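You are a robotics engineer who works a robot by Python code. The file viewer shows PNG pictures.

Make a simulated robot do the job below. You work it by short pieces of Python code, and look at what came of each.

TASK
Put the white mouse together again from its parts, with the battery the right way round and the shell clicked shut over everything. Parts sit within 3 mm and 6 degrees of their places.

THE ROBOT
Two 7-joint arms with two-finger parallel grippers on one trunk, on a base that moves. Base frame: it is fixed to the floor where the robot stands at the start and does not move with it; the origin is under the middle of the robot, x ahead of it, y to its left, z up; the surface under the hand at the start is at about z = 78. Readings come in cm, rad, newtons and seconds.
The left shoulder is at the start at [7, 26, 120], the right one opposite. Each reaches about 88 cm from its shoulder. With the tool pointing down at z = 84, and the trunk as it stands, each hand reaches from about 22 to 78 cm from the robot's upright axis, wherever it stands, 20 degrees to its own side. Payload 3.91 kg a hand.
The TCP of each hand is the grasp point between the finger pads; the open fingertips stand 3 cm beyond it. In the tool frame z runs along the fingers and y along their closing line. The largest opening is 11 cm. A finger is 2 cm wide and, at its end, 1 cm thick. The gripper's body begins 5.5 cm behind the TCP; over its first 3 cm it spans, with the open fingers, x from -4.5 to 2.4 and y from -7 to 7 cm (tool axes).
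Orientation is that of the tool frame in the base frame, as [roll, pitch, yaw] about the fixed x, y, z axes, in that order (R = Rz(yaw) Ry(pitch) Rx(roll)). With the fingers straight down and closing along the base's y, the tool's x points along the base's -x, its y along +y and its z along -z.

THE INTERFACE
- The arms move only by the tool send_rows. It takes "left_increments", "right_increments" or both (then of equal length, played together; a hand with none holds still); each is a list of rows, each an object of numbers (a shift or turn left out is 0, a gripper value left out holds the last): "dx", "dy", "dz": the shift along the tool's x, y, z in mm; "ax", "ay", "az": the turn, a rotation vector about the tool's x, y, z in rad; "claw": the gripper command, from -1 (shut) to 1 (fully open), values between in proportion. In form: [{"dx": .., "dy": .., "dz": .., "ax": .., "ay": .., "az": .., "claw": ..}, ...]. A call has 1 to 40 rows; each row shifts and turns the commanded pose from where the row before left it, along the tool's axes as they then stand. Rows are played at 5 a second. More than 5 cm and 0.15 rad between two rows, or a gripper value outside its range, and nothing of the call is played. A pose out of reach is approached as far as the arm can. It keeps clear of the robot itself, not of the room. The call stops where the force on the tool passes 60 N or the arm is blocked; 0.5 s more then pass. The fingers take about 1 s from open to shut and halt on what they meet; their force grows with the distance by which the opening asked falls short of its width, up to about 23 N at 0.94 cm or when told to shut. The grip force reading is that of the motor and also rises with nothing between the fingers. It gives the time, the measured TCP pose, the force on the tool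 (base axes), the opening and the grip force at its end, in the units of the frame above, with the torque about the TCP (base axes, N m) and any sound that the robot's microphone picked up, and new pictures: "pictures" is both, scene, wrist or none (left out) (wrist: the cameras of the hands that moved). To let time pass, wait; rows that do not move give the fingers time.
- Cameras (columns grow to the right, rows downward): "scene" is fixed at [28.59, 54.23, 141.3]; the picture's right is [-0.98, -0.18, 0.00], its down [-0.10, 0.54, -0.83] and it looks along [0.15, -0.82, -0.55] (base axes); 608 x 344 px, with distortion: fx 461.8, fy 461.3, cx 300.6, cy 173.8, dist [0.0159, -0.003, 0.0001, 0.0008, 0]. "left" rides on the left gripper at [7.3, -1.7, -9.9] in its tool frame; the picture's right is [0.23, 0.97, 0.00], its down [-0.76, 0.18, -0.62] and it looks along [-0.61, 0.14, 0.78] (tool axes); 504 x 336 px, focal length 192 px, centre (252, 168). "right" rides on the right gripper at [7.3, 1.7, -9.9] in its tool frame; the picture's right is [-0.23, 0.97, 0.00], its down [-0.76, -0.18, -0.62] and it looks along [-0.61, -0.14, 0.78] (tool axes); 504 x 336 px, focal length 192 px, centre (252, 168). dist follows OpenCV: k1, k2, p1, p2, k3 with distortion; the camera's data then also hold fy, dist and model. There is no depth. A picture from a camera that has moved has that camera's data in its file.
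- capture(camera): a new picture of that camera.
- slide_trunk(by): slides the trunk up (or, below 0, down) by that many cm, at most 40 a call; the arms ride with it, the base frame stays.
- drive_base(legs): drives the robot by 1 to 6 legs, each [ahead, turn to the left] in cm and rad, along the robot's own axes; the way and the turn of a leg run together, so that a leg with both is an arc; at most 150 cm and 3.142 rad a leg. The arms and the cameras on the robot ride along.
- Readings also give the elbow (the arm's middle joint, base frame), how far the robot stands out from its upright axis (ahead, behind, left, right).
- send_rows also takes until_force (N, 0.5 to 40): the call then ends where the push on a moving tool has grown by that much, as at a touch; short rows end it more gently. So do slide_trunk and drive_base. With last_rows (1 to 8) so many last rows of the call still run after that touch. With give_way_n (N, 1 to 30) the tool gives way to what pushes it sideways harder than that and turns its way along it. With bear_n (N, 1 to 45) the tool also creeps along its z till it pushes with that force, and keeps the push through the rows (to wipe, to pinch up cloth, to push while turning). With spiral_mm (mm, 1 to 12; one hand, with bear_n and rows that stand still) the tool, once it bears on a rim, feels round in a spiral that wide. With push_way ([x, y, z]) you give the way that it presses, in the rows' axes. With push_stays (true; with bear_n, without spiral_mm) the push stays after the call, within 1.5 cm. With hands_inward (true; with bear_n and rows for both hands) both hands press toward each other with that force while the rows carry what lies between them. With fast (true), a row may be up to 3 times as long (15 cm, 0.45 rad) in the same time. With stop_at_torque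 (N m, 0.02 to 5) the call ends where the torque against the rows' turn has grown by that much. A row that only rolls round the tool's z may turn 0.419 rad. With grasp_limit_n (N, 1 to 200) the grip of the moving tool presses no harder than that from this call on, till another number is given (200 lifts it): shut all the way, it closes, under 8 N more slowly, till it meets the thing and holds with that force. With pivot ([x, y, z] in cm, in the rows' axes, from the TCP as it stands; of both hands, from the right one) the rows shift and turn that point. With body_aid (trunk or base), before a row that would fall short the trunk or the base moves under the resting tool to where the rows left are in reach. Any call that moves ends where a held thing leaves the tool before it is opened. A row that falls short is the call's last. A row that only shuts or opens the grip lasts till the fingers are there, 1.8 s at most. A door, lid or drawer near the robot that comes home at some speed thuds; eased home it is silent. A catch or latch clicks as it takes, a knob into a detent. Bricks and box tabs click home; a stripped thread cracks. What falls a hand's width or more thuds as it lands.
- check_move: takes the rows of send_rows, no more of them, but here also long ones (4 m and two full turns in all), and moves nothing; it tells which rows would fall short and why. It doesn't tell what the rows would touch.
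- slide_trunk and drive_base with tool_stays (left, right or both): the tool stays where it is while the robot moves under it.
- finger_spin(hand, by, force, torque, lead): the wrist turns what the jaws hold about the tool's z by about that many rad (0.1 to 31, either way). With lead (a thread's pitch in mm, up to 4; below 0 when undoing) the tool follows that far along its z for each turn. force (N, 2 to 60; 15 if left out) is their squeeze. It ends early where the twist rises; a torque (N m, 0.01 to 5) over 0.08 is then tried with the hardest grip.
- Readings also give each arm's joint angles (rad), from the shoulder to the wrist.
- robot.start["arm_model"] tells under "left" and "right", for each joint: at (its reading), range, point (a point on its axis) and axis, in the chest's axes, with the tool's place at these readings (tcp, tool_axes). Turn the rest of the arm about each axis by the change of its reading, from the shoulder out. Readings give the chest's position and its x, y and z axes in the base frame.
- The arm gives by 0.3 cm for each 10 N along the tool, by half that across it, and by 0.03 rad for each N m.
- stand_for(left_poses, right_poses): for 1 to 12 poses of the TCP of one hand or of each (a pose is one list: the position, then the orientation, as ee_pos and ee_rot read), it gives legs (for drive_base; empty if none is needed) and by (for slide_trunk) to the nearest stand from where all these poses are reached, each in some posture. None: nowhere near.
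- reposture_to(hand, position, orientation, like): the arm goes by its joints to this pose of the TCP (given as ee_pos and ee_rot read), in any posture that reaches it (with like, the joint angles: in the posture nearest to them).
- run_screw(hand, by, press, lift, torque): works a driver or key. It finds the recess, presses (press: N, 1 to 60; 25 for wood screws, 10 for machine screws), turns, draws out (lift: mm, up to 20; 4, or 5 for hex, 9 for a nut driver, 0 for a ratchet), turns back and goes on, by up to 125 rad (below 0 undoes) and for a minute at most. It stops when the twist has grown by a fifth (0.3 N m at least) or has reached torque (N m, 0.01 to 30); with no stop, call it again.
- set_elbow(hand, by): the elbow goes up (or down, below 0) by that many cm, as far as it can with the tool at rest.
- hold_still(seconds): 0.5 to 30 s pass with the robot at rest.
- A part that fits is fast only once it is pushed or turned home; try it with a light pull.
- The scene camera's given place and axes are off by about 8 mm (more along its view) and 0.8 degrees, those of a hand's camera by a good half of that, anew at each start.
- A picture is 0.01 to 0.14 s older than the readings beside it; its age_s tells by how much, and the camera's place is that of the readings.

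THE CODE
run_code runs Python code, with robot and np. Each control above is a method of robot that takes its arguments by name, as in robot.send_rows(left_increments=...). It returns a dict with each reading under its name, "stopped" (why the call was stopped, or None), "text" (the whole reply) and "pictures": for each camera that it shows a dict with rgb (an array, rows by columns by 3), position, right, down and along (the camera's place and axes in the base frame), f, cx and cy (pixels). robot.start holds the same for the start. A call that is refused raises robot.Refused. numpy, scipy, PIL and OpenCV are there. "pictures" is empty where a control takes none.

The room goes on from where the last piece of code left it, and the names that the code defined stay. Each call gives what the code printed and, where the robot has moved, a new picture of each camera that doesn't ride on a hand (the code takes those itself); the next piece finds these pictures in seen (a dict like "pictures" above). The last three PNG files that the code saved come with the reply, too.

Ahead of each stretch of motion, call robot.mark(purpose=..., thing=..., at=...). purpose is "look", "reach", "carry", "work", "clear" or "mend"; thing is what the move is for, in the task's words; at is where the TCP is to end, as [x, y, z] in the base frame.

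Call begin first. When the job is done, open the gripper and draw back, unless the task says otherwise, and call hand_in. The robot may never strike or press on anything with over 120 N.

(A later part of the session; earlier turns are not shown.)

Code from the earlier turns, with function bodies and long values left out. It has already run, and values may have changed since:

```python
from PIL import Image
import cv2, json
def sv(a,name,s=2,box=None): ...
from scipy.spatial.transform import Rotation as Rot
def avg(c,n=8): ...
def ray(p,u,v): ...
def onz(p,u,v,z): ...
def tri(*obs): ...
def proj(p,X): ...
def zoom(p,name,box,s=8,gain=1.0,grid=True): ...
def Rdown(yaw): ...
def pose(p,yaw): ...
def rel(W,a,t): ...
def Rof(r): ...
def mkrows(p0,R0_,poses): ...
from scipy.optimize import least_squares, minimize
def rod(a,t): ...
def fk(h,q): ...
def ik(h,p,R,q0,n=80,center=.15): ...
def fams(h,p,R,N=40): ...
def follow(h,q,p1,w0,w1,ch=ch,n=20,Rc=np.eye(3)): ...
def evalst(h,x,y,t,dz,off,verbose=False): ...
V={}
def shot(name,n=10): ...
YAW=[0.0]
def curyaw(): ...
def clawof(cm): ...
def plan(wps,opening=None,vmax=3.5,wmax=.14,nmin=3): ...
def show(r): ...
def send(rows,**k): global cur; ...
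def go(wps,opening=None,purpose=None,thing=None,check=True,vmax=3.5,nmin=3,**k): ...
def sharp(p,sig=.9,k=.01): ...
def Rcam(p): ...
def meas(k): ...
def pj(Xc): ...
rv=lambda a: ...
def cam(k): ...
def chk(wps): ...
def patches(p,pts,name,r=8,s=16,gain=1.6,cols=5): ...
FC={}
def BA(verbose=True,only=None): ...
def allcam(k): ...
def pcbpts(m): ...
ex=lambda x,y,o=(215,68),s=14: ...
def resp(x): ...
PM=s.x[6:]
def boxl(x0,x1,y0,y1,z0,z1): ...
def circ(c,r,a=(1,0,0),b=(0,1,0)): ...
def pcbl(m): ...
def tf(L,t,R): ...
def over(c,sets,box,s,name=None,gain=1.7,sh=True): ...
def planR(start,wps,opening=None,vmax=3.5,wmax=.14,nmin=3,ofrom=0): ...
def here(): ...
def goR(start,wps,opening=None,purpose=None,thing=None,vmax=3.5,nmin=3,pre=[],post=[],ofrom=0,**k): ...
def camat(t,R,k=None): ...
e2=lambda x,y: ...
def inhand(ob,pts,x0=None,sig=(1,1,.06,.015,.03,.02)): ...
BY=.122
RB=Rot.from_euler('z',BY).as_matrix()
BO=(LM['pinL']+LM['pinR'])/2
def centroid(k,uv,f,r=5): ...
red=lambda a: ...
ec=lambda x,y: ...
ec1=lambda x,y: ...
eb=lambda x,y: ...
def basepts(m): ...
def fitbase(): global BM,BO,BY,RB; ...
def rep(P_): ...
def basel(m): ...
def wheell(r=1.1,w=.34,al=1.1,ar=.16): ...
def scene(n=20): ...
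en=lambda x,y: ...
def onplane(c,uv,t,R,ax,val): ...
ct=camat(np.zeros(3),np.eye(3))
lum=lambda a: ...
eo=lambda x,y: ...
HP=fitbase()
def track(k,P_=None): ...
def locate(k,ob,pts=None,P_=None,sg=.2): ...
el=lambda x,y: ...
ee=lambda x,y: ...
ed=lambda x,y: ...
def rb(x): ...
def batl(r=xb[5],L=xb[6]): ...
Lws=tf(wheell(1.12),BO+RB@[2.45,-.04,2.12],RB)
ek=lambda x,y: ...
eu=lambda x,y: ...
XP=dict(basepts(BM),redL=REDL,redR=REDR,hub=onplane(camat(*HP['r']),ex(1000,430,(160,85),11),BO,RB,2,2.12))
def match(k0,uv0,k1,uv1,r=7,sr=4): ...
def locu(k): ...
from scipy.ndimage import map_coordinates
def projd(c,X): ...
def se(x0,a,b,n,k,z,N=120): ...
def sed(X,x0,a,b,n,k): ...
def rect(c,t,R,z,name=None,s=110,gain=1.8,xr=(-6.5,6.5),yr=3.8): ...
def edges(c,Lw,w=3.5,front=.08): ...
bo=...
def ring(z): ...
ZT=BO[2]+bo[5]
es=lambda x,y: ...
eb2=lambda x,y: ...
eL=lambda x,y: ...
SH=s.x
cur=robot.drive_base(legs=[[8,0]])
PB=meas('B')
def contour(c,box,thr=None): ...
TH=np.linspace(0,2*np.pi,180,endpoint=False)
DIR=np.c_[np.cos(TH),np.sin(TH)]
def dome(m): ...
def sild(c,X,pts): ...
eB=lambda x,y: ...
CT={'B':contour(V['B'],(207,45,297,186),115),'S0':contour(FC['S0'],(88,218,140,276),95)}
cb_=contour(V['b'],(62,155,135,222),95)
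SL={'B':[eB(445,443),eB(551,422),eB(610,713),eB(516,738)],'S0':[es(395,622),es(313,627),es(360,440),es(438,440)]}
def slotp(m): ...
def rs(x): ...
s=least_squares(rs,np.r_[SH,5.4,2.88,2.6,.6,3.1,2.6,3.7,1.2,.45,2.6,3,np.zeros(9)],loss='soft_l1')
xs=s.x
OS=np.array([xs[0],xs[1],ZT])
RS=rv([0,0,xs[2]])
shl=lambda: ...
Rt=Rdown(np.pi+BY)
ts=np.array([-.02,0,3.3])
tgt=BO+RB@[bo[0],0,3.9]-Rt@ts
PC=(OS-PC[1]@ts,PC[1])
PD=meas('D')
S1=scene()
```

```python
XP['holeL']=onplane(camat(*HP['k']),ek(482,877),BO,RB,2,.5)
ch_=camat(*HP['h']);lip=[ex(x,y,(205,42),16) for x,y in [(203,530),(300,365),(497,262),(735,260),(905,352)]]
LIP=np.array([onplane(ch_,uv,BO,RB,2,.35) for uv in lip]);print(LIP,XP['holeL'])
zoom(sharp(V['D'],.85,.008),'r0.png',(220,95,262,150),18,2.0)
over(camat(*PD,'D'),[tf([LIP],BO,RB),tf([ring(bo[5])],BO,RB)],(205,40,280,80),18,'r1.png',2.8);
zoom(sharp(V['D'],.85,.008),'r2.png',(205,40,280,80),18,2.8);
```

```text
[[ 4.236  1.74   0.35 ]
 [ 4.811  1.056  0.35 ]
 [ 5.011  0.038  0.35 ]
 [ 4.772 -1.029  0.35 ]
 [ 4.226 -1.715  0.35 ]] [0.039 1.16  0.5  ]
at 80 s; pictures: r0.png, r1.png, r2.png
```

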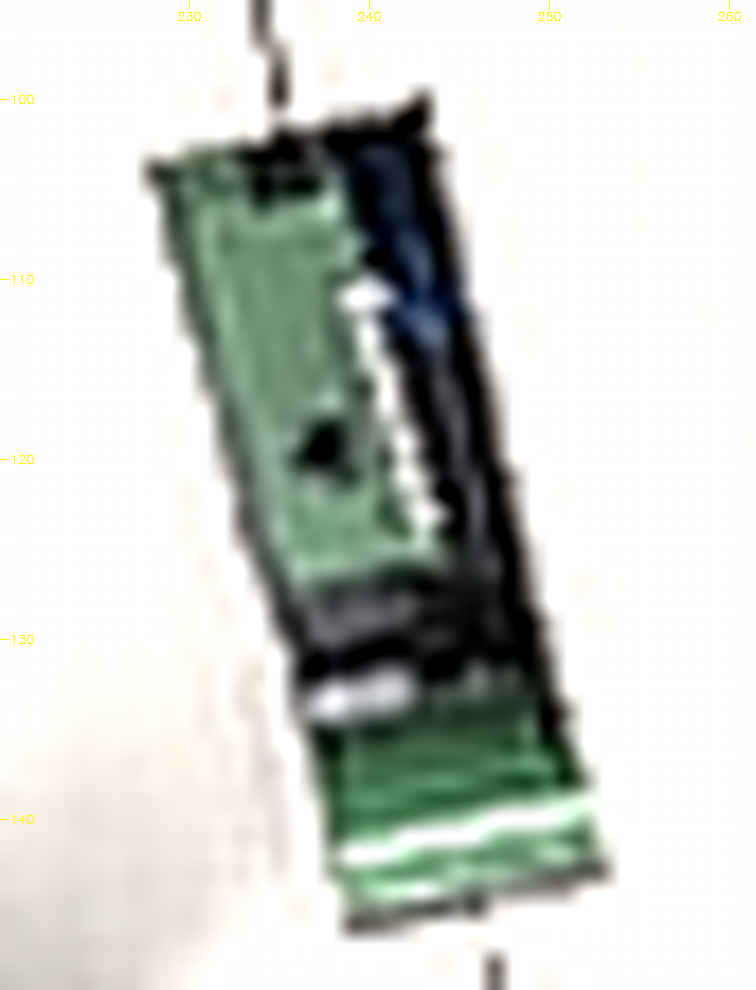

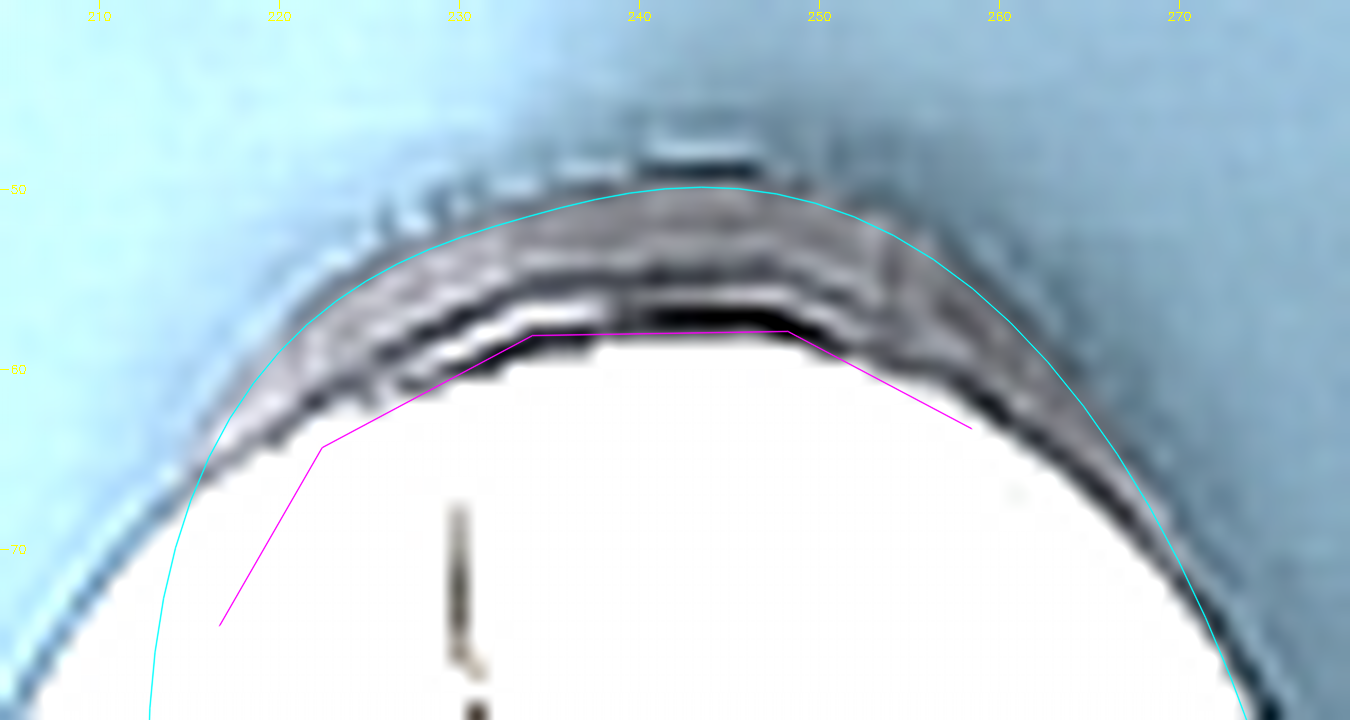

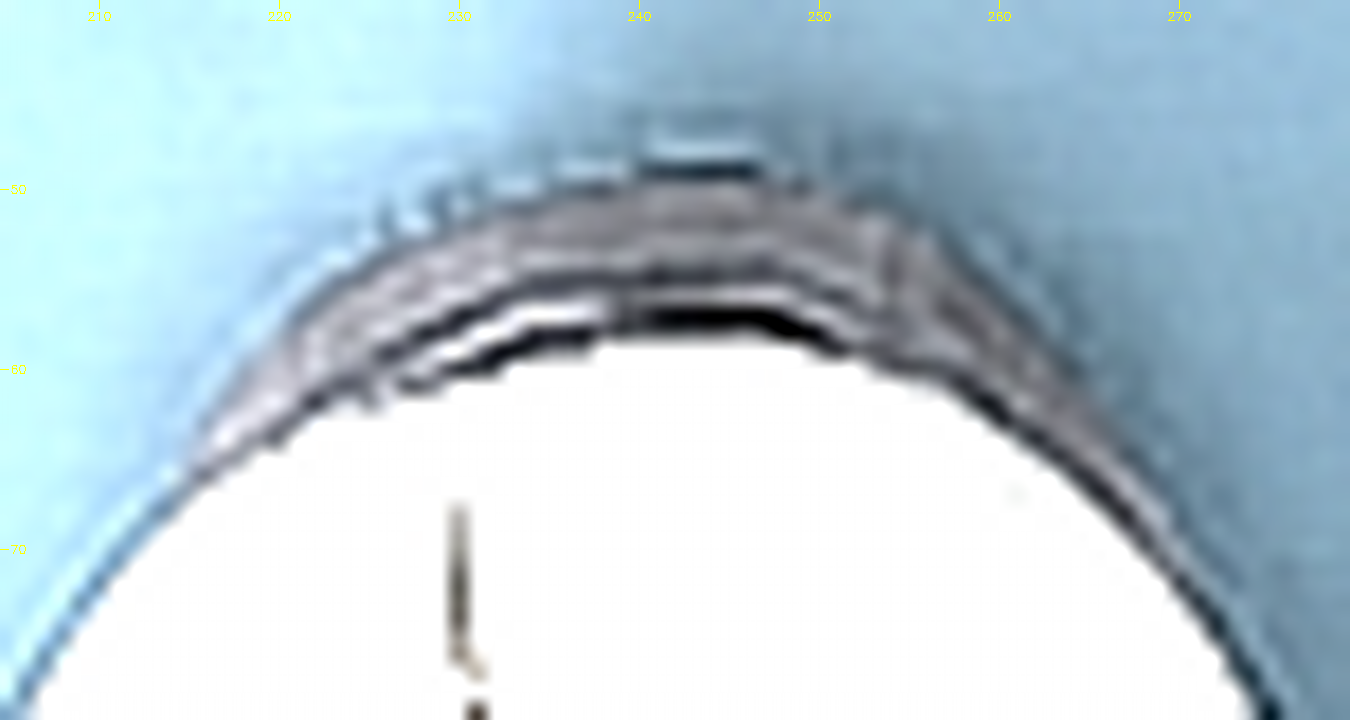

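```python
XP.update(lip0=LIP[2],lip1=LIP[3])
HP['D']=locate('D',dict(lip0=(234.2,56.2),lip1=(248.1,55.9),holeL=(237.4,119.2),r0L=(239.5,133.3)),XP,sg=.25)
cD=contour(V['C'],(195,52,300,205),115);cD=cD[(cD[:,1]<112)|((cD[:,1]>170)&(cD[:,1]<196)&(cD[:,0]>218)&(cD[:,0]<293))]
eC=lambda x,y:ex(x,y,(190,55),8);slC=[eC(305,392),eC(432,362),eC(512,704),eC(394,728)]
Rb_=Rdown(np.pi).T
def ri(x):
    R=Rb_@rv([0,0,x[3]]);return np.r_[sild(ct,np.vstack(dome(xs[3:9]))@R.T+x[:3],cD)/.4,(proj(ct,slotp(xs[9:14])@R.T+x[:3])-slC).ravel()/.2]
s=least_squares(ri,np.r_[ts,0],loss='soft_l1');print(s.x,s.cost,len(s.fun));ts=s.x[:3];Rsh=Rb_@rv([0,0,s.x[3]])
def reps(P_): 
    o=(P_[0]+P_[1]@ts-BO)@RB;r=Rot.from_matrix(RB.T@P_[1]@Rsh).as_rotvec();print('shell in base',o,r);return o,r
o,r_=reps(HP['D'])
```

```text
locate D [-0.124  0.008  0.004  0.     0.     0.001] 2.9
[-0.062 -0.094  3.482 -0.012] 333.99003141513913 91
shell in base [-0.134 -0.034  3.706] [ 0.003  0.005 -0.018]
at 80 s; pictures: none, as the robot has not moved
```

```python
def dome(m):
    a,b,n,h0,H,mm,k1,k2,m2,kk=m;L=[se(0,a,b,n,kk,0,96)]
    for ph in np.linspace(0,1.5,22):
        rho=np.cos(ph)**(2/mm);zz=np.sin(ph)**(2/m2);X=se(0,a*rho,b*rho,n,kk*rho,0,96);x=X[:,0]/a
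        X[:,2]=h0+(H*(1-k1*x-k2*x*x)-h0)*zz;L.append(X)
    return L
cS=contour(S1,(186,178,246,208),110);cS=cS[((cS[:,0]<202)|(cS[:,0]>226))&(cS[:,1]>180.5)]
def rs(x,parts=False):
    R=rv([0,0,x[2]]);O=np.array([x[0],x[1],ZT]);M=np.vstack(dome(x[3:13]));X=M@R.T+O;sp=slotp(x[13:18]);y=x[22:].reshape(4,3)
    cs={'B':camat(PB[0]+y[0],PB[1]),'S0':dict(FC['S0'],position=FC['S0']['position']+y[1]),'b':camat(HP['b'][0]+y[2],HP['b'][1])}
    R2=Rb_@rv([0,0,x[21]]);X2=M@R2.T+x[18:21]
    o=[sild(cs[k],X,CT[k])/.3 for k in CT]+[sild(ct,X2,cD)/.3,sild(dict(FC['S0'],position=FC['S0']['position']+y[3]),X2@HP['D'][1].T+HP['D'][0],cS)/.3]
    o+=[(projd(cs[k],sp@R.T+O)-SL[k]).ravel()/.3 for k in SL]+[(proj(ct,sp@R2.T+x[18:21])-slC).ravel()/.3]
    if parts: return [round(float(np.sqrt(np.mean(a**2))),2) for a in o]
    return np.r_[np.concatenate(o),(y/np.array([[.08],[.15],[.08],[.04]])).ravel(),(x[3:6]-[5.4,2.9,2.6])/[.1,.05,.2],(x[20]-3.3)/.06]
s=least_squares(rs,np.r_[xs[:3],5.4,2.9,2.6,.6,3.2,3,.15,.05,3,0,xs[9:14],-.02,0,3.3,0,np.zeros(12)],loss='soft_l1',x_scale='jac',max_nfev=40);x2=s.x
print(s.cost,rs(x2,True));print(x2[:22]);print(np.sqrt(np.diag(np.linalg.inv(s.jac.T@s.jac)))[:22]);print(x2[22:])
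ts=x2[18:21];Rsh=Rb_@rv([0,0,x2[21]]);shl=lambda:dome(x2[3:13])[:1]+[np.vstack([slotp(x2[13:18])]*2)]
o,r_=reps(HP['D'])
```

```text
code66:5: RuntimeWarning: divide by zero encountered in scalar power
  rho=np.cos(ph)**(2/mm);zz=np.sin(ph)**(2/m2);X=se(0,a*rho,b*rho,n,kk*rho,0,96);x=X[:,0]/a
code66:10: RuntimeWarning: invalid value encountered in matmul
  R=rv([0,0,x[2]]);O=np.array([x[0],x[1],ZT]);M=np.vstack(dome(x[3:13]));X=M@R.T+O;sp=slotp(x[13:18]);y=x[22:].reshape(4,3)
code66:12: RuntimeWarning: invalid value encountered in matmul
  R2=Rb_@rv([0,0,x[21]]);X2=M@R2.T+x[18:21]
1053.066750553898 [5.93, 1.52, 8.27, 8.39, 0.73, 1.5, 1.07, 2.07]
[75.233 -6.873  1.805  5.336  2.731  2.769  1.115  2.866  3.522  0.184  0.161  4.321 -0.002  3.618  1.072  0.472  2.446  3.089 -0.013 -0.128  3.628 -0.005]
[0.103 0.068 0.002 0.026 0.023 0.032 0.299 0.15  1.353 0.02  0.036 1.313 0.007 0.035 0.062 0.013 0.068 0.093 0.029 0.025 0.069 0.005]
[-0.107  0.013  0.058  0.128  0.037 -0.008  0.069 -0.023 -0.054  0.039  0.126 -0.179]
shell in base [-0.086  0.     3.559] [ 0.003  0.005 -0.011]
at 80 s; pictures: none, as the robot has not moved
```

```python
def dots(c,pts,box,s):
    a=zoom(c,None,box,s,1.3)
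    for p in pts: cv2.circle(a,tuple(((p-box[:2]+.5)*s).astype(int).tolist()),2,(255,0,0),-1)
    return a
Image.fromarray(np.hstack([dots(V['B'],CT['B'],(200,45,300,205),6),dots(V['C'],cD,(195,45,300,205),6)])).save('r0.png')
Image.fromarray(np.hstack([dots(V['b'],CT['b'],(60,150,140,225),8),dots(FC['S0'],CT['S0'],(80,210,150,285),8)])).save('r1.png')
```

```text
at 80 s; pictures: r0.png, r1.png
```

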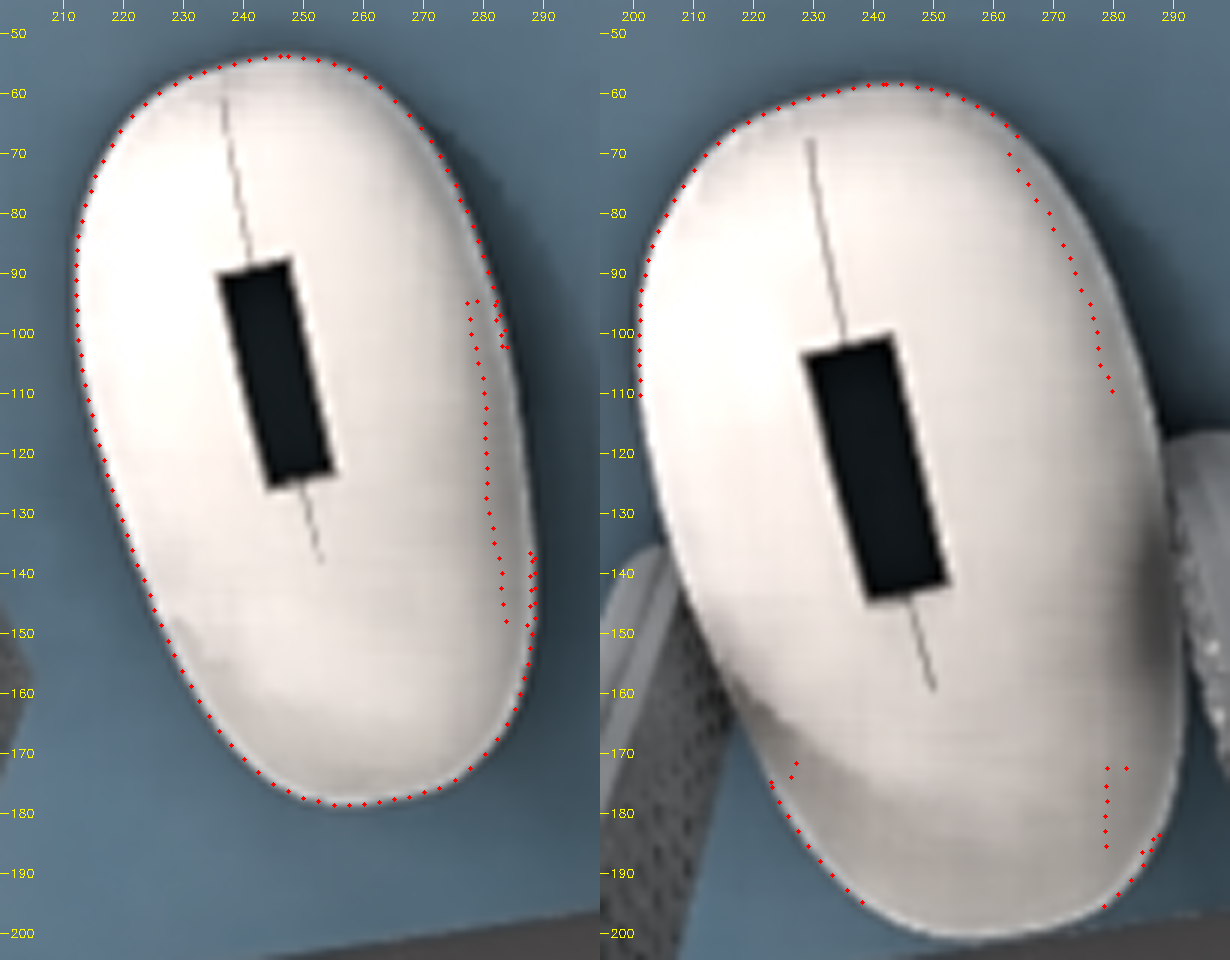

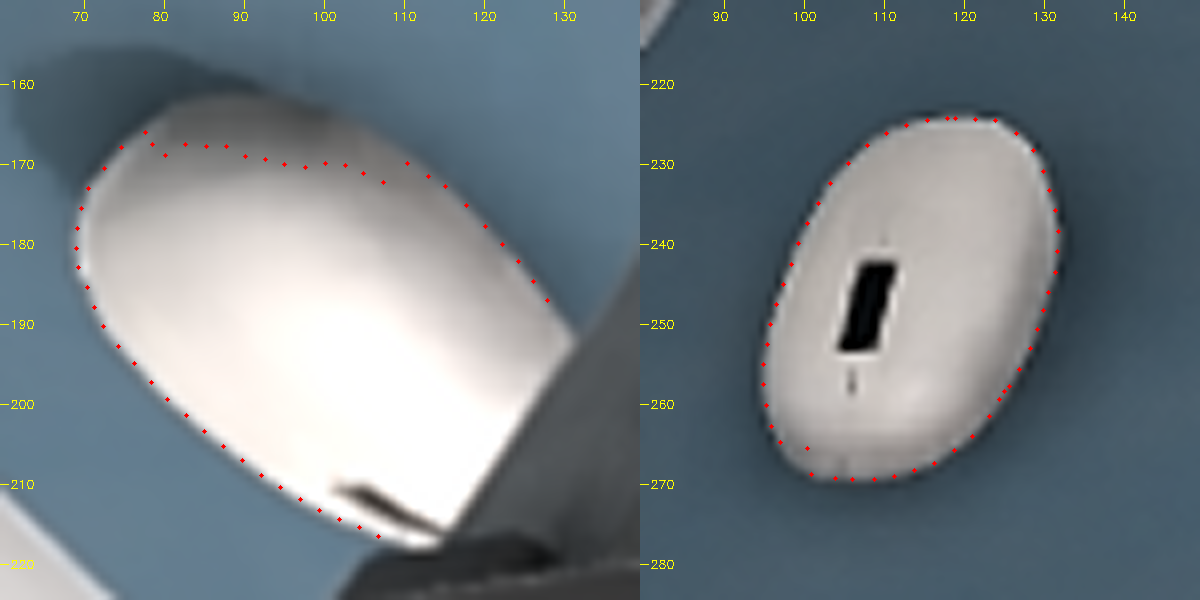

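```python
CT={'B':contour(V['B'],(207,45,297,186),82),'S0':contour(FC['S0'],(88,218,140,276),70)}
cb_=contour(V['b'],(62,155,135,222),95);CT['b']=cb_[((cb_[:,0]-114)*24+(cb_[:,1]-216)*17<-110)&(cb_[:,1]>173.5)]
cD=contour(V['D'],(195,52,300,205),98);cD=cD[((cD[:,1]<105)&(cD[:,0]<283))|((cD[:,1]>174)&(cD[:,0]>222)&(cD[:,0]<292))|((cD[:,1]<130)&(cD[:,0]<210))]
s=least_squares(rs,np.r_[xs[:3],5.4,2.9,2.6,.6,3.2,3,.15,.05,3,0,xs[9:14],-.02,0,3.3,0,np.zeros(12)],loss='soft_l1',x_scale='jac',max_nfev=40);x2=s.x
print(s.cost,rs(x2,True));print(x2[:22]);print(np.sqrt(np.diag(np.linalg.inv(s.jac.T@s.jac)))[:22]);print(x2[22:])
ts=x2[18:21];Rsh=Rb_@rv([0,0,x2[21]])
o,r_=reps(HP['D'])
Image.fromarray(np.hstack([dots(V['B'],CT['B'],(200,45,300,205),6),dots(V['D'],cD,(195,45,300,205),6)])).save('r0.png')
```

```text
25.812091658588987 [0.35, 0.41, 0.35, 0.39, 0.51, 0.9, 0.32, 0.33]
[75.314 -7.078  1.807  5.433  2.922  2.61   0.679  3.329  2.502  0.16   0.003  2.395 -0.003  3.759  1.262  0.468  2.468  3.091 -0.046 -0.015  3.288  0.   ]
[0.078 0.086 0.002 0.019 0.011 0.014 0.154 0.092 0.365 0.014 0.027 0.268 0.004 0.026 0.037 0.008 0.053 0.058 0.02  0.006 0.027 0.002]
[-0.061 -0.096  0.004 -0.006  0.097  0.158  0.064  0.044  0.021  0.008 -0.019  0.037]
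shell in base [-0.117 -0.113  3.899] [ 0.003  0.005 -0.006]
at 80 s; pictures: r0.png
```

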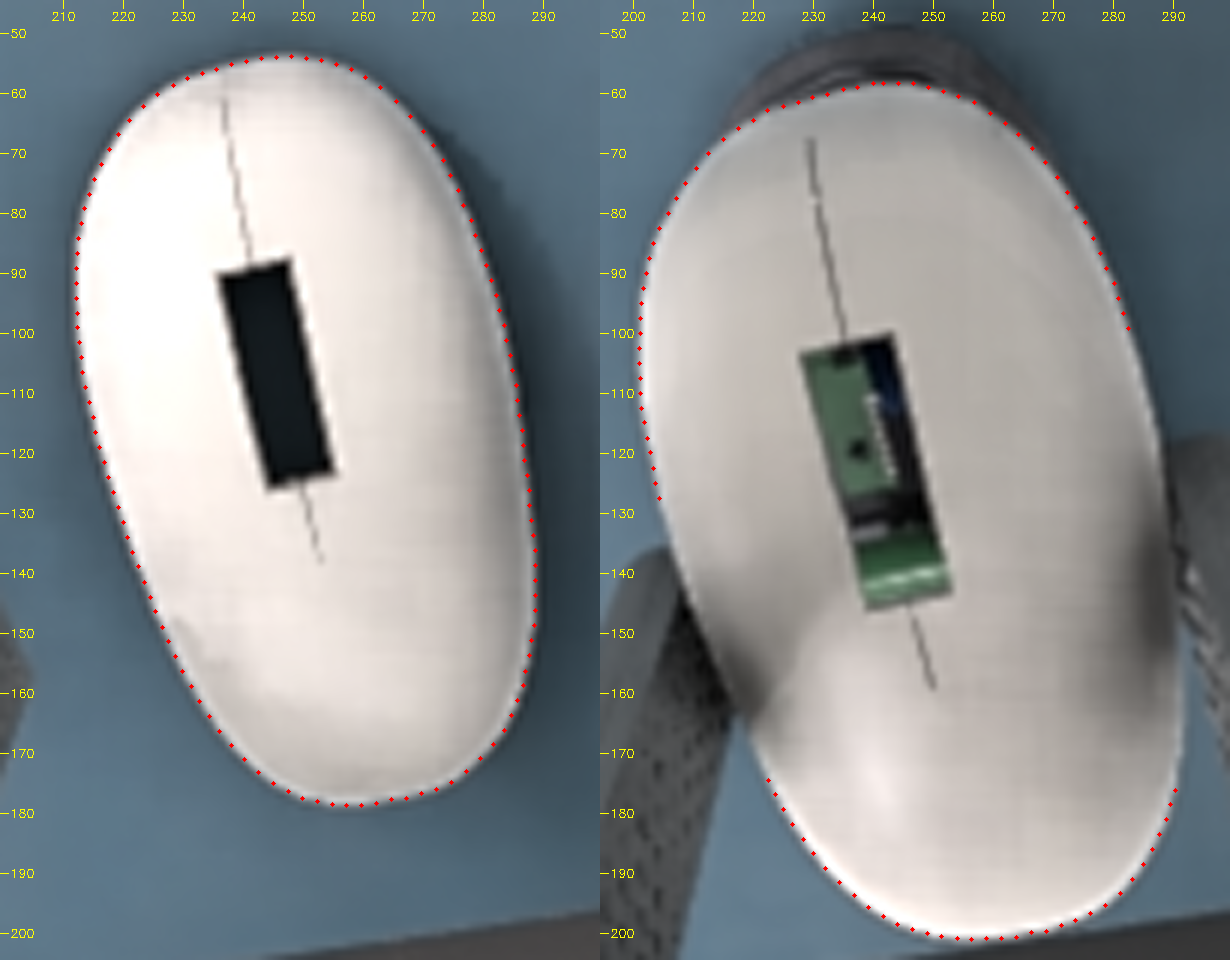

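```python
robot.mark(purpose='carry',thing='shell',at=[59.05,-22.0,82.35])
send([dict(dx=.5*a,dy=-.9*a,az=-.005*a,ay=.003*a,dz=29.5*b) for a,b in zip([.3,.4,.3,0,0,0,0],[.08,.16,.17,.17,.17,.16,.09])],until_force=3)
shot('E',30);PE=meas('E');print(PE[0]);reps(PE)
over(camat(*PE,'E'),[tf(tf(shl(),ts,Rsh),*PE),tf([ring(bo[5])],BO,RB),Lws,tf(basel(BM),BO,RB)],(200,50,285,150),11,'r0.png',1.5);
zoom(sharp(V['E'],.85,.008),'r2.png',(200,50,285,150),12,1.7)
S1=scene();over(S1,[tf(tf(shl(),ts,Rsh),*PE),tf([ring(bo[5])],BO,RB)],(184,180,250,226),18,'r1.png',1.5,False);
```

```text
pos [59.13, -22.08, 82.32] rot [-3.139, -0.002, 0.122] yaw 3.264 F [-0.2, 0.5, 0.1] T [0.03, 0.0, 0.0] open 5.76 13.3 q [1.775, 0.682, 2.143, 1.784, 0.857, 0.016, -0.075] stopped None
  | time: 81.9
  | right joints allow a turn about the tool's z of: [3.316, -2.967]
[ 59.072 -22.03   82.363]
shell in base [-0.041 -0.02   0.938] [ 0.003 -0.001  0.003]
at 82 s; pictures: scene, r0.png, r2.png, r1.png
```

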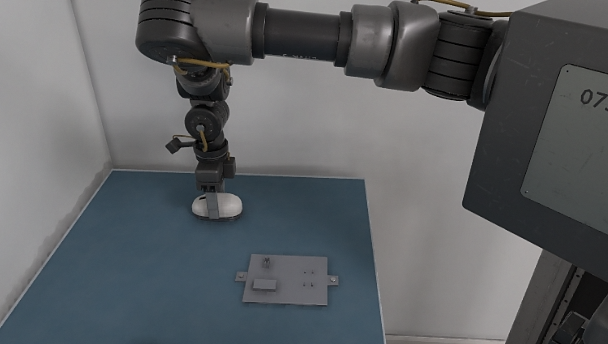

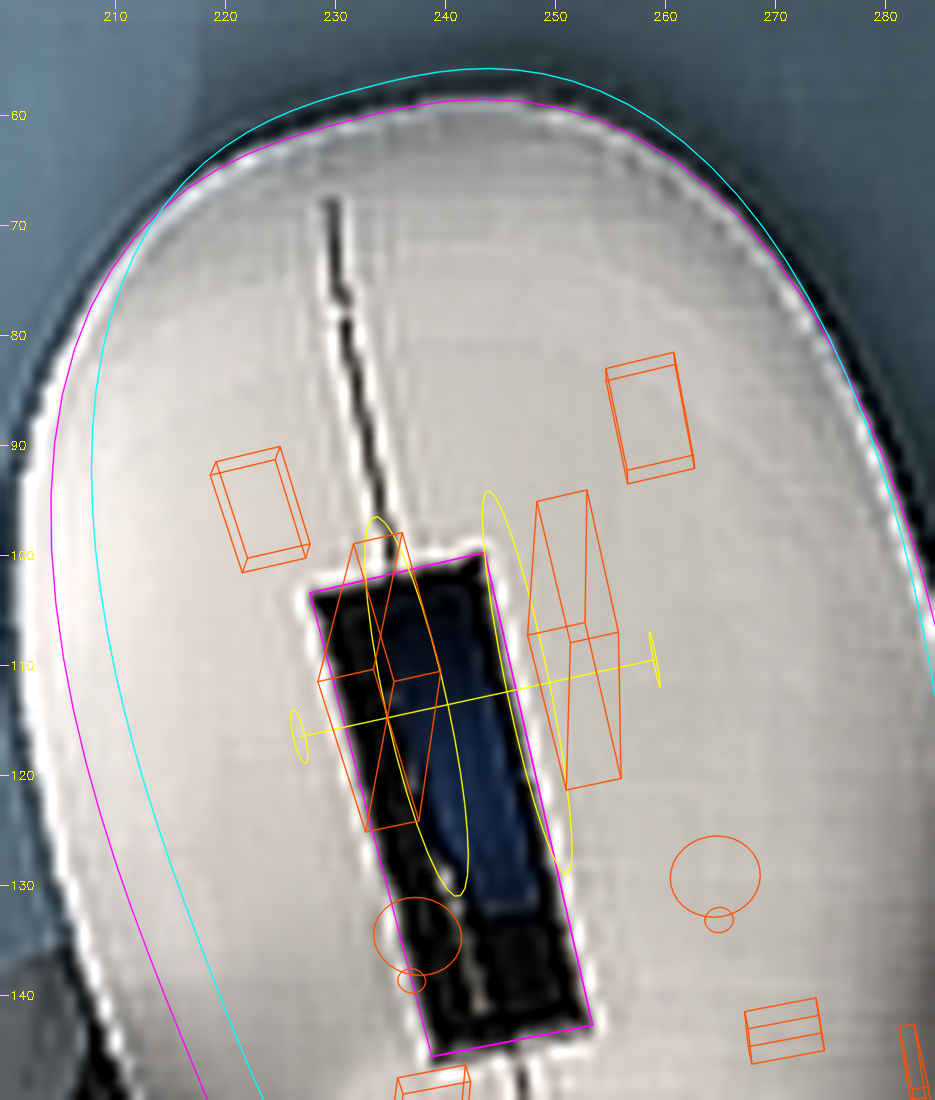

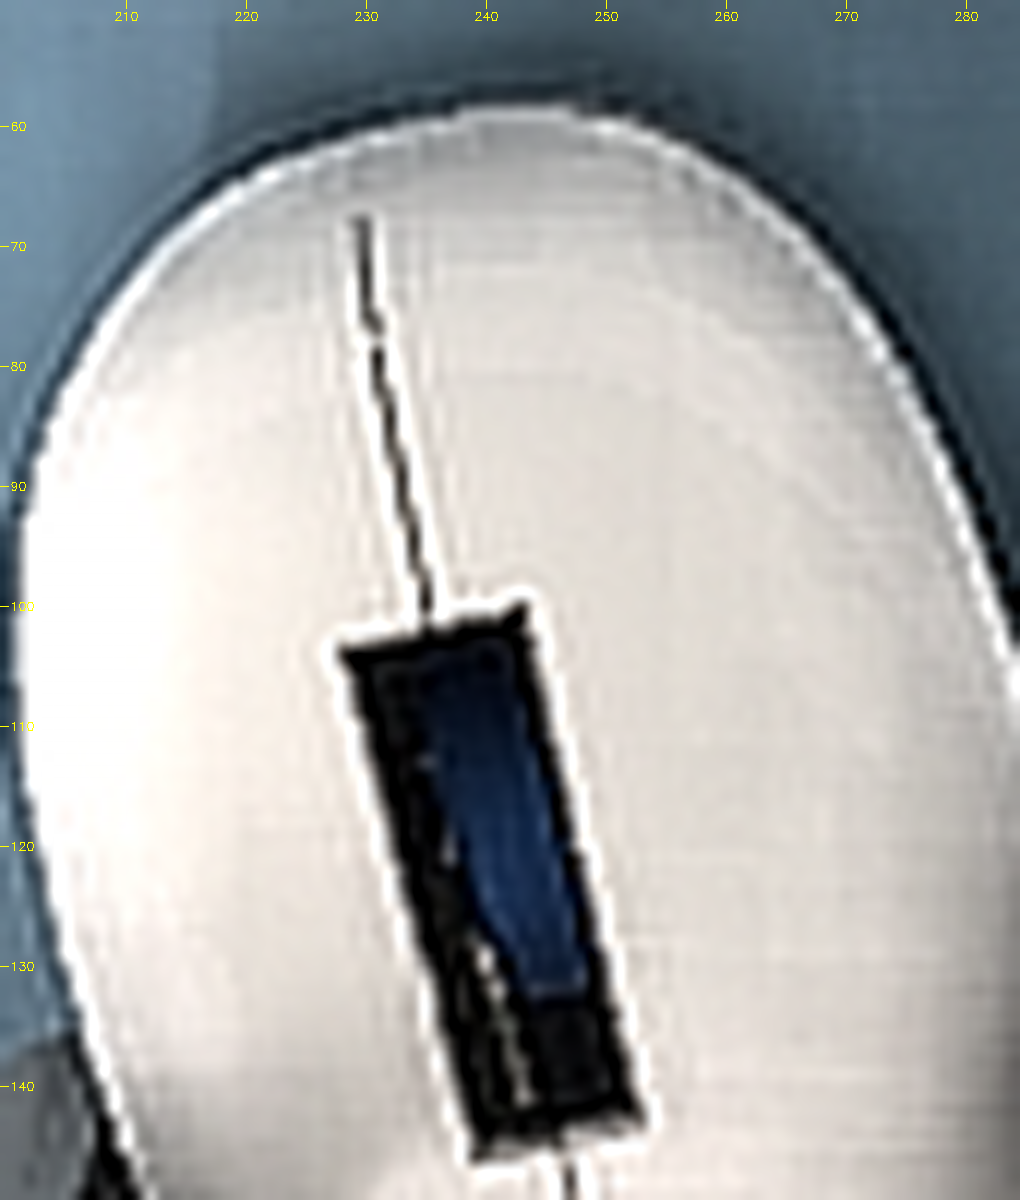

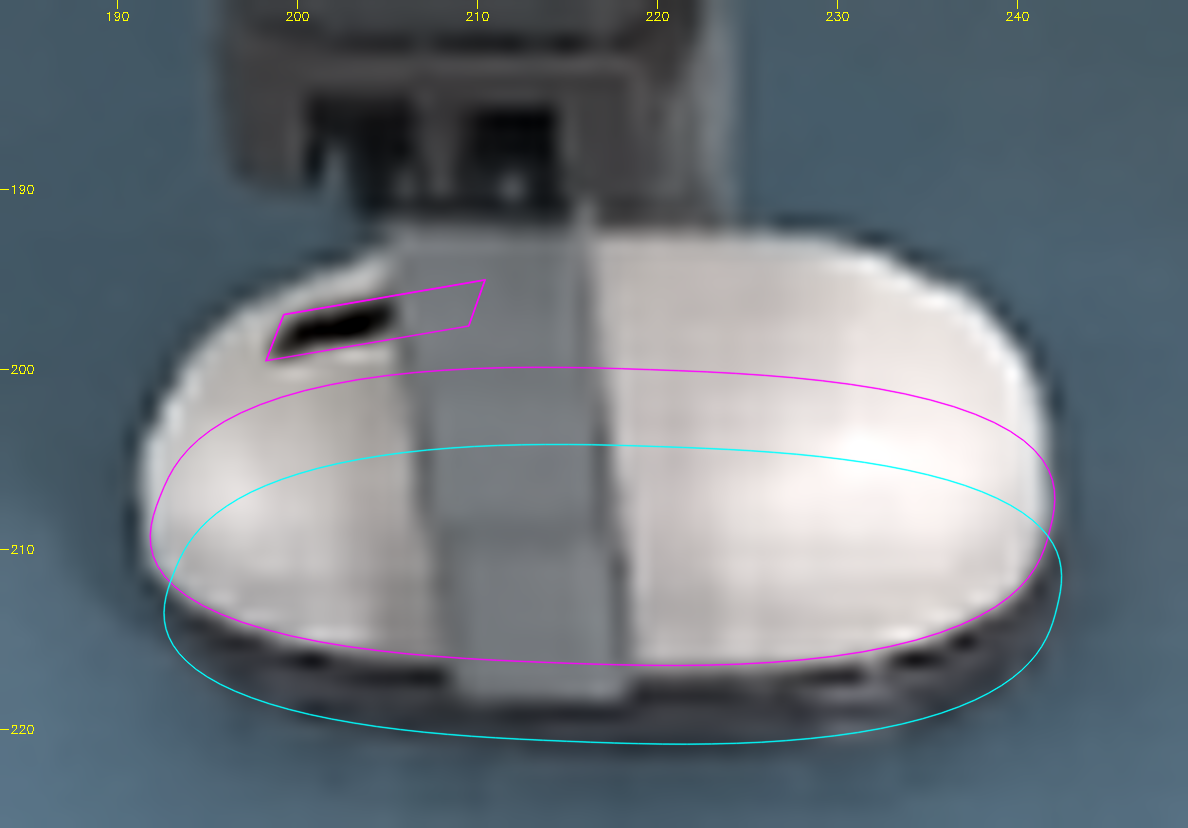

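```python
def scenefit(S,P_,box=(186,184,246,223)):
    cS=contour(S,box,110);cS=cS[((cS[:,0]<202)|(cS[:,0]>226))];M=np.vstack(dome(x2[3:13]))@Rsh.T+ts
    s=least_squares(lambda y:np.r_[sild(FC['S0'],M@P_[1].T+P_[0]+y,cS)/.3,y/.1],np.zeros(3),loss='soft_l1');print('scene shift',s.x@RB,s.cost)
scenefit(S1,PE)
A=V['E']['rgbf'];print(np.arange(52,62));print((A[52:62,240:247,2]-A[52:62,240:247,0]).mean(1));print(A[52:62,240:247,0].mean(1))
A=V['C']['rgbf'];print((A[52:62,240:247,2]-A[52:62,240:247,0]).mean(1));print(A[52:62,240:247,0].mean(1))
Image.fromarray(np.vstack([zoom(V[k],None,(210,46,280,76),16,2.6) for k in 'CE'])).save('r0.png')
over(camat(*PE,'E'),[Lws,tf(pcbl(PM),BO+[0,0,.44],RB)],(222,96,262,150),18,'r1.png',4.5);
over(camat(*HP['D'],'D'),[Lws,tf(pcbl(PM),BO+[0,0,.44],RB)],(222,96,262,150),18,'r2.png',2.5);
```

```text
scene shift [ 0.051  0.056 -0.048] 1.204834619881806
[52 53 54 55 56 57 58 59 60 61]
[17.371 16.21  15.286 14.5   13.371 10.986  7.619  4.752  3.133  2.148]
[39.443 35.776 32.757 31.786 30.271 31.033 50.79  83.229 90.41  90.829]
[26.11  25.338 24.667 24.348 23.495 19.967 12.586  3.743 -2.571 -5.438]
[ 61.357  59.648  56.986  55.633  55.229  52.39   68.071 117.143 143.51  146.886]
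at 82 s; pictures: r0.png, r1.png, r2.png
```

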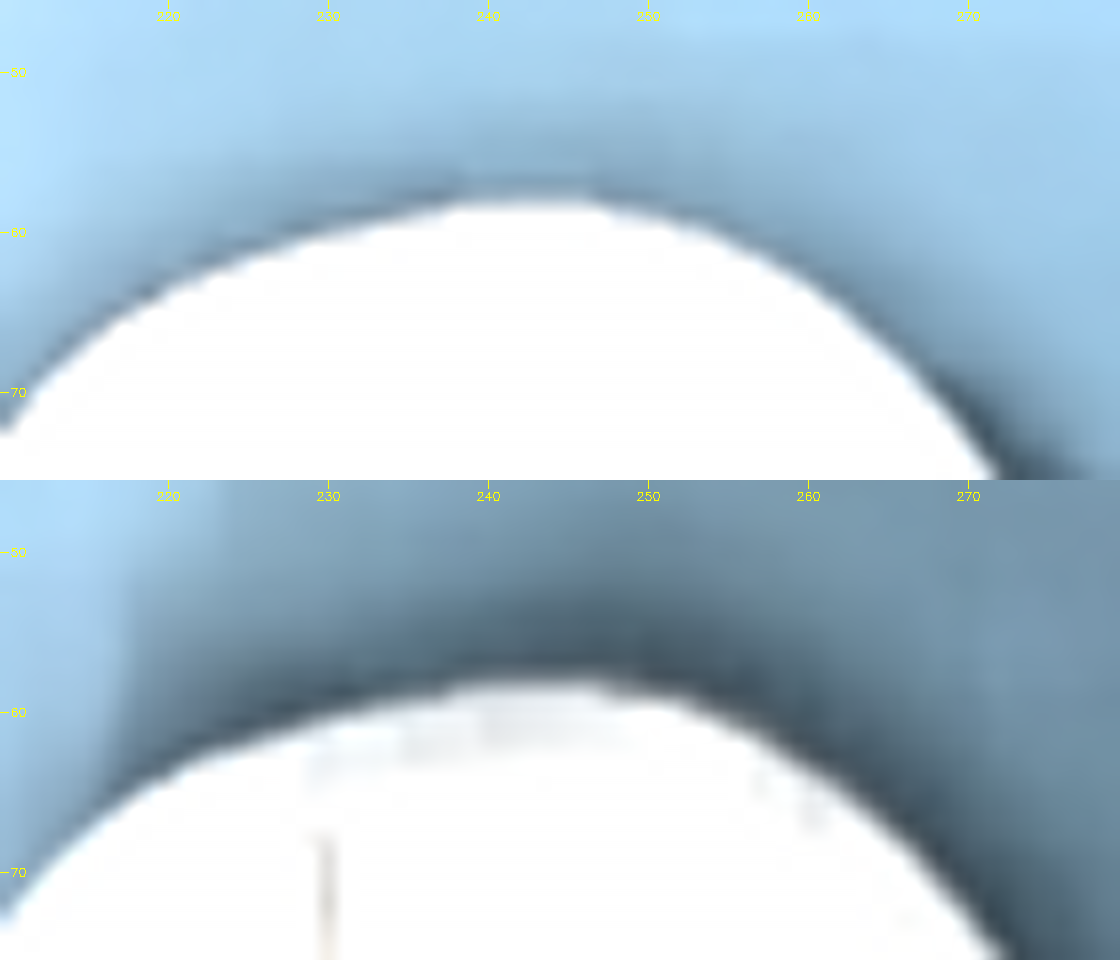

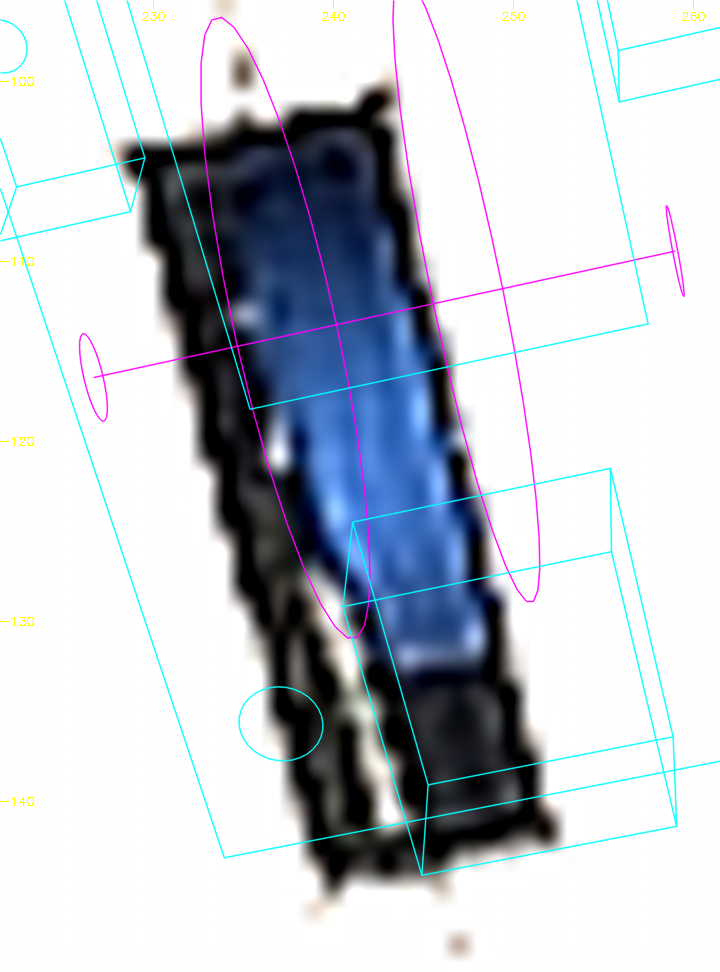

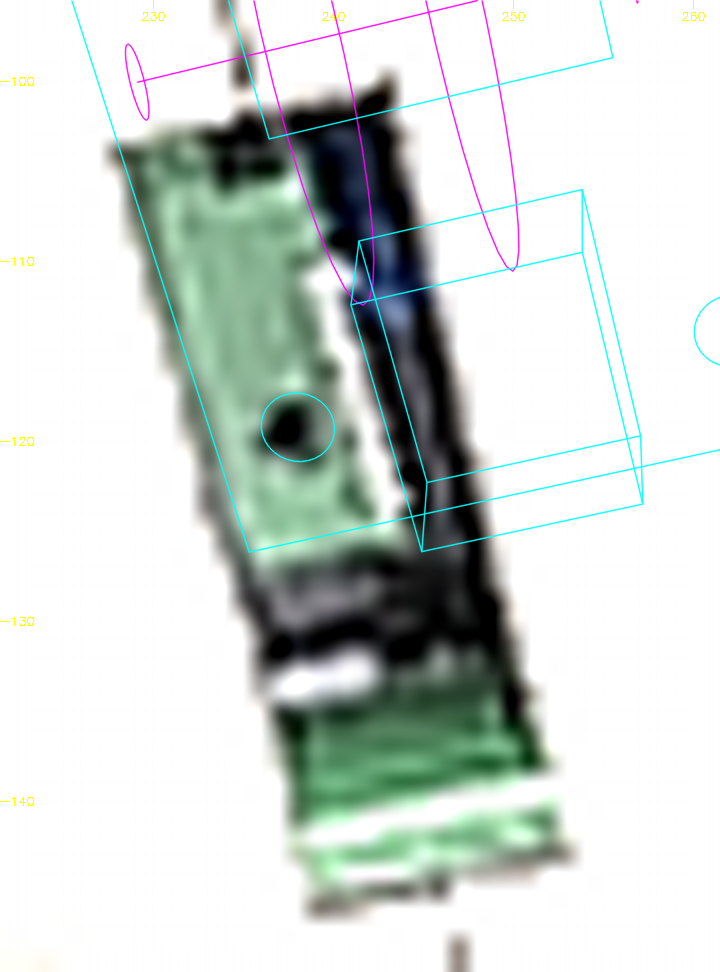

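```python
robot.mark(purpose='carry',thing='shell',at=[59.05,-22.0,81.5])
send([dict(dx=-.4,dz=.8),dict(dx=-.2,dz=1)]+[dict(dz=1)]*10,until_force=3)
def looks(k):
    shot(k,30);P_=meas(k);print(P_[0]);reps(P_)
    over(camat(*P_,k),[tf(tf(shl(),ts,Rsh),*P_),tf([ring(0)],BO,RB),Lws],(200,50,285,150),11,'r0.png',1.5)
    S=scene();scenefit(S,P_);over(S,[tf(tf(shl(),ts,Rsh),*P_),tf([ring(bo[5])],BO,RB)],(184,184,250,228),18,'r1.png',1.5,False)
looks('F')
```

```text
pos [59.09, -21.97, 81.46] rot [-3.138, -0.004, 0.122] yaw 3.264 F [0.2, 0.2, -0.3] T [-0.03, 0.01, 0.0] open 5.76 13.2 q [1.752, 0.689, 2.168, 1.772, 0.852, 0.005, -0.07] stopped stopped in row 12 (right hand): the force on the tool changed by as much as was asked; the commanded pose now lies on the row's line, as far along as the tool got
  | time: 84.8
  | right joints allow a turn about the tool's z of: [3.316, -3.142]
  | heard: snap
  | stopped in row 12 (right hand): the force on the tool changed by as much as was asked; the commanded pose now lies on the row's line, as far along as the tool got
[ 59.063 -21.951  81.485]
shell in base [-0.037  0.064  0.059] [ 0.004 -0.002  0.003]
scene shift [-0.005 -0.004  0.002] 1.5023234553860625
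at 85 s; pictures: scene, r0.png, r1.png
```

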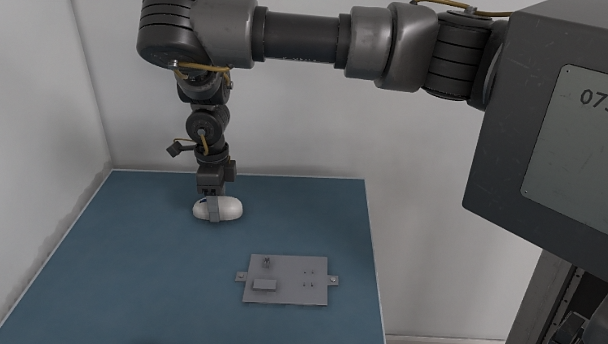

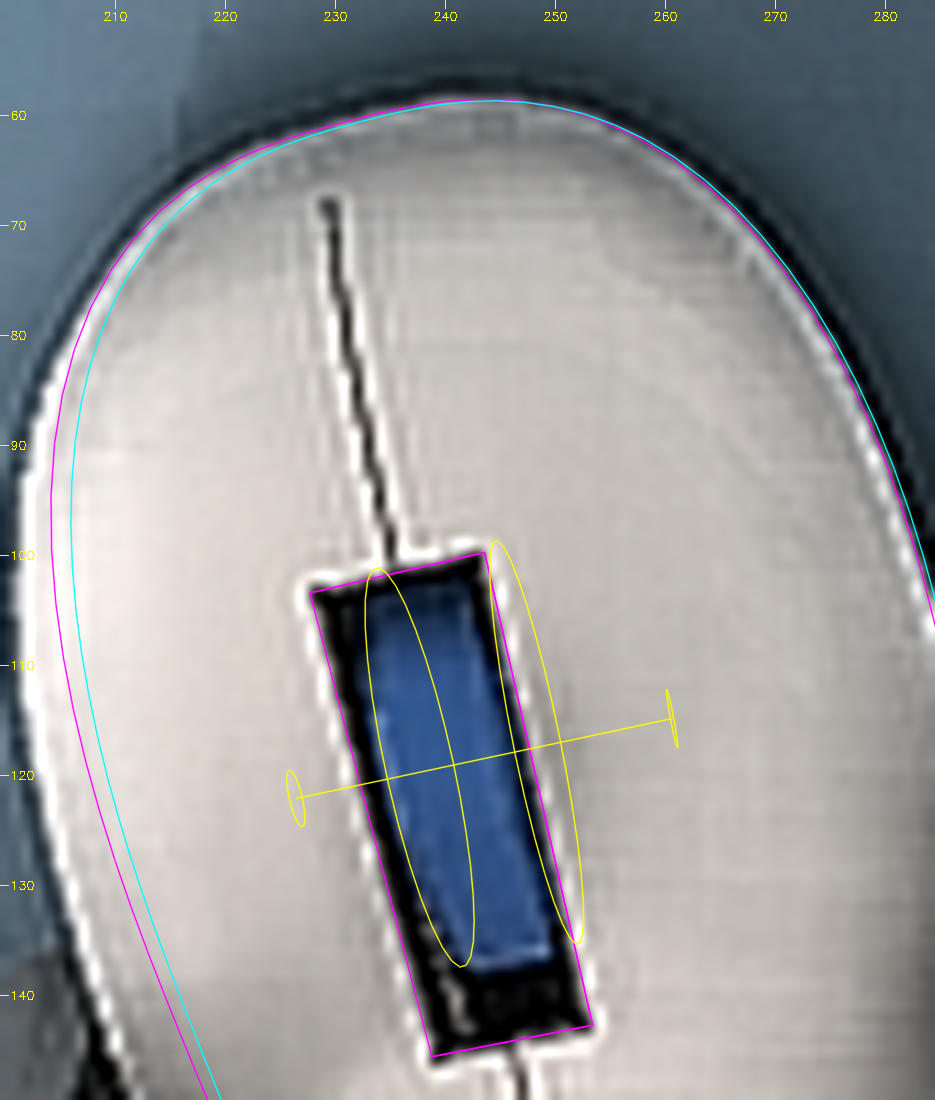

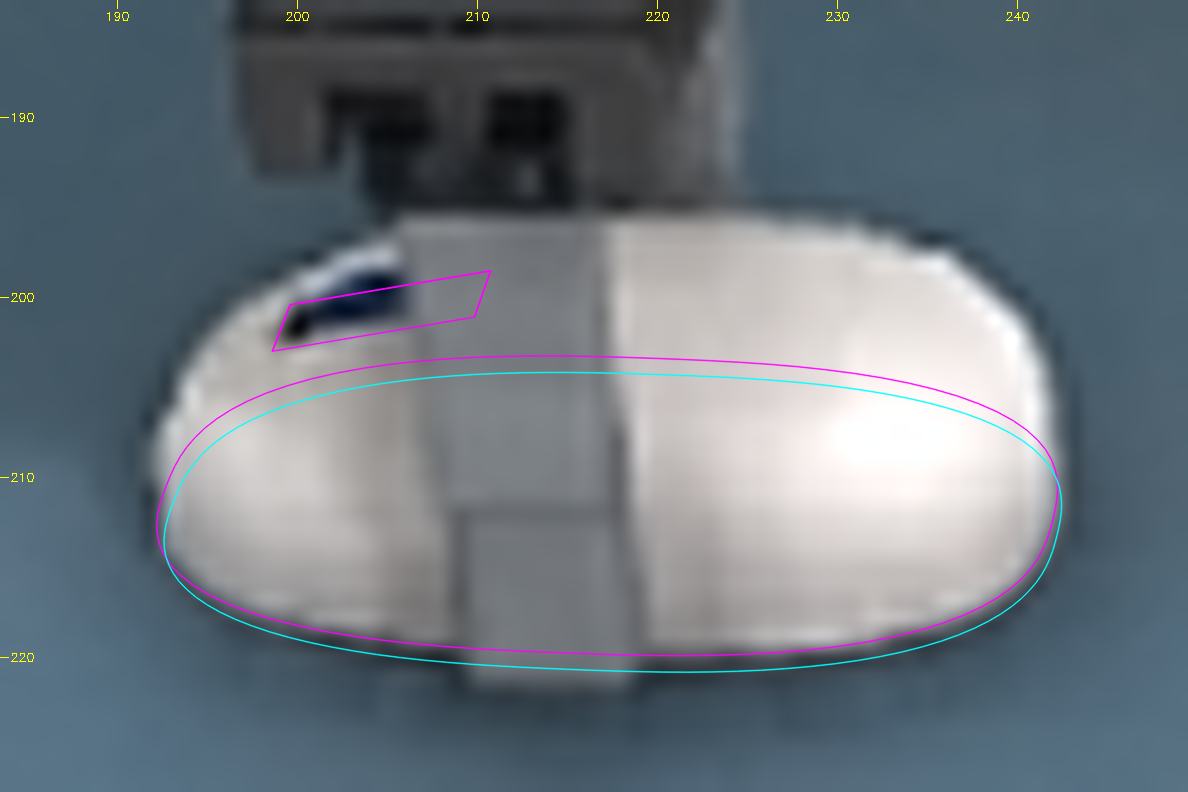

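```python
robot.mark(purpose='work',thing='shell',at=[59.05,-22.0,81.4])
send([dict(dz=1)]*4+[dict(dz=0)]*3);print(cur.get('right_mean force'));print(meas('F')[0]);shot('G',10);print(meas('G')[0])
robot.mark(purpose='work',thing='shell (light pull to check the catch)',at=[59.05,-22.0,82.0])
send([dict(dz=-2),dict(dz=-2)])
send([dict(dz=-1)]*5+[dict(dz=0)]*3,until_force=3);print(cur.get('right_mean force'))
looks('H')
Image.fromarray(np.hstack([zoom(sharp(V[k],.85,.008),None,(222,96,262,150),12,1.8) for k in 'FGH'])).save('r2.png')
```

```text
pos [59.09, -21.88, 81.51] rot [-3.14, -0.007, 0.123] yaw 3.265 F [1.2, 1.1, 7.4] T [0.0, -0.07, 0.0] open 5.76 13.0 q [1.749, 0.689, 2.169, 1.773, 0.85, -0.002, -0.07] stopped None
  | time: 86.2
  | right joints allow a turn about the tool's z of: [3.491, -3.142]
[2.37, 0.72, 7.72]
[ 59.063 -21.951  81.485]
[ 59.086 -21.951  81.462]
pos [59.11, -21.91, 81.55] rot [-3.137, -0.002, 0.124] yaw 3.266 F [0.2, -0.8, 0.0] T [-0.02, 0.0, 0.01] open 5.76 13.7 q [1.752, 0.689, 2.166, 1.773, 0.852, 0.003, -0.07] stopped None
  | time: 86.9
  | right joints allow a turn about the tool's z of: [3.316, -3.142]
pos [59.09, -22.09, 82.0] rot [-3.135, -0.002, 0.124] yaw 3.266 F [0.2, -0.6, -0.8] T [0.0, -0.01, 0.02] open 5.76 13.1 q [1.765, 0.684, 2.152, 1.78, 0.859, 0.01, -0.073] stopped None
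  | time: 88.6
  | right joints allow a turn about the tool's z of: [3.316, -3.142]
[-0.3, -0.13, -0.37]
[ 59.054 -22.022  81.97 ]
shell in base [-0.053 -0.001  0.544] [ 0.006 -0.003  0.003]
scene shift [0.016 0.018 0.002] 2.7600347781234524
at 89 s; pictures: scene, r0.png, r1.png, r2.png
```

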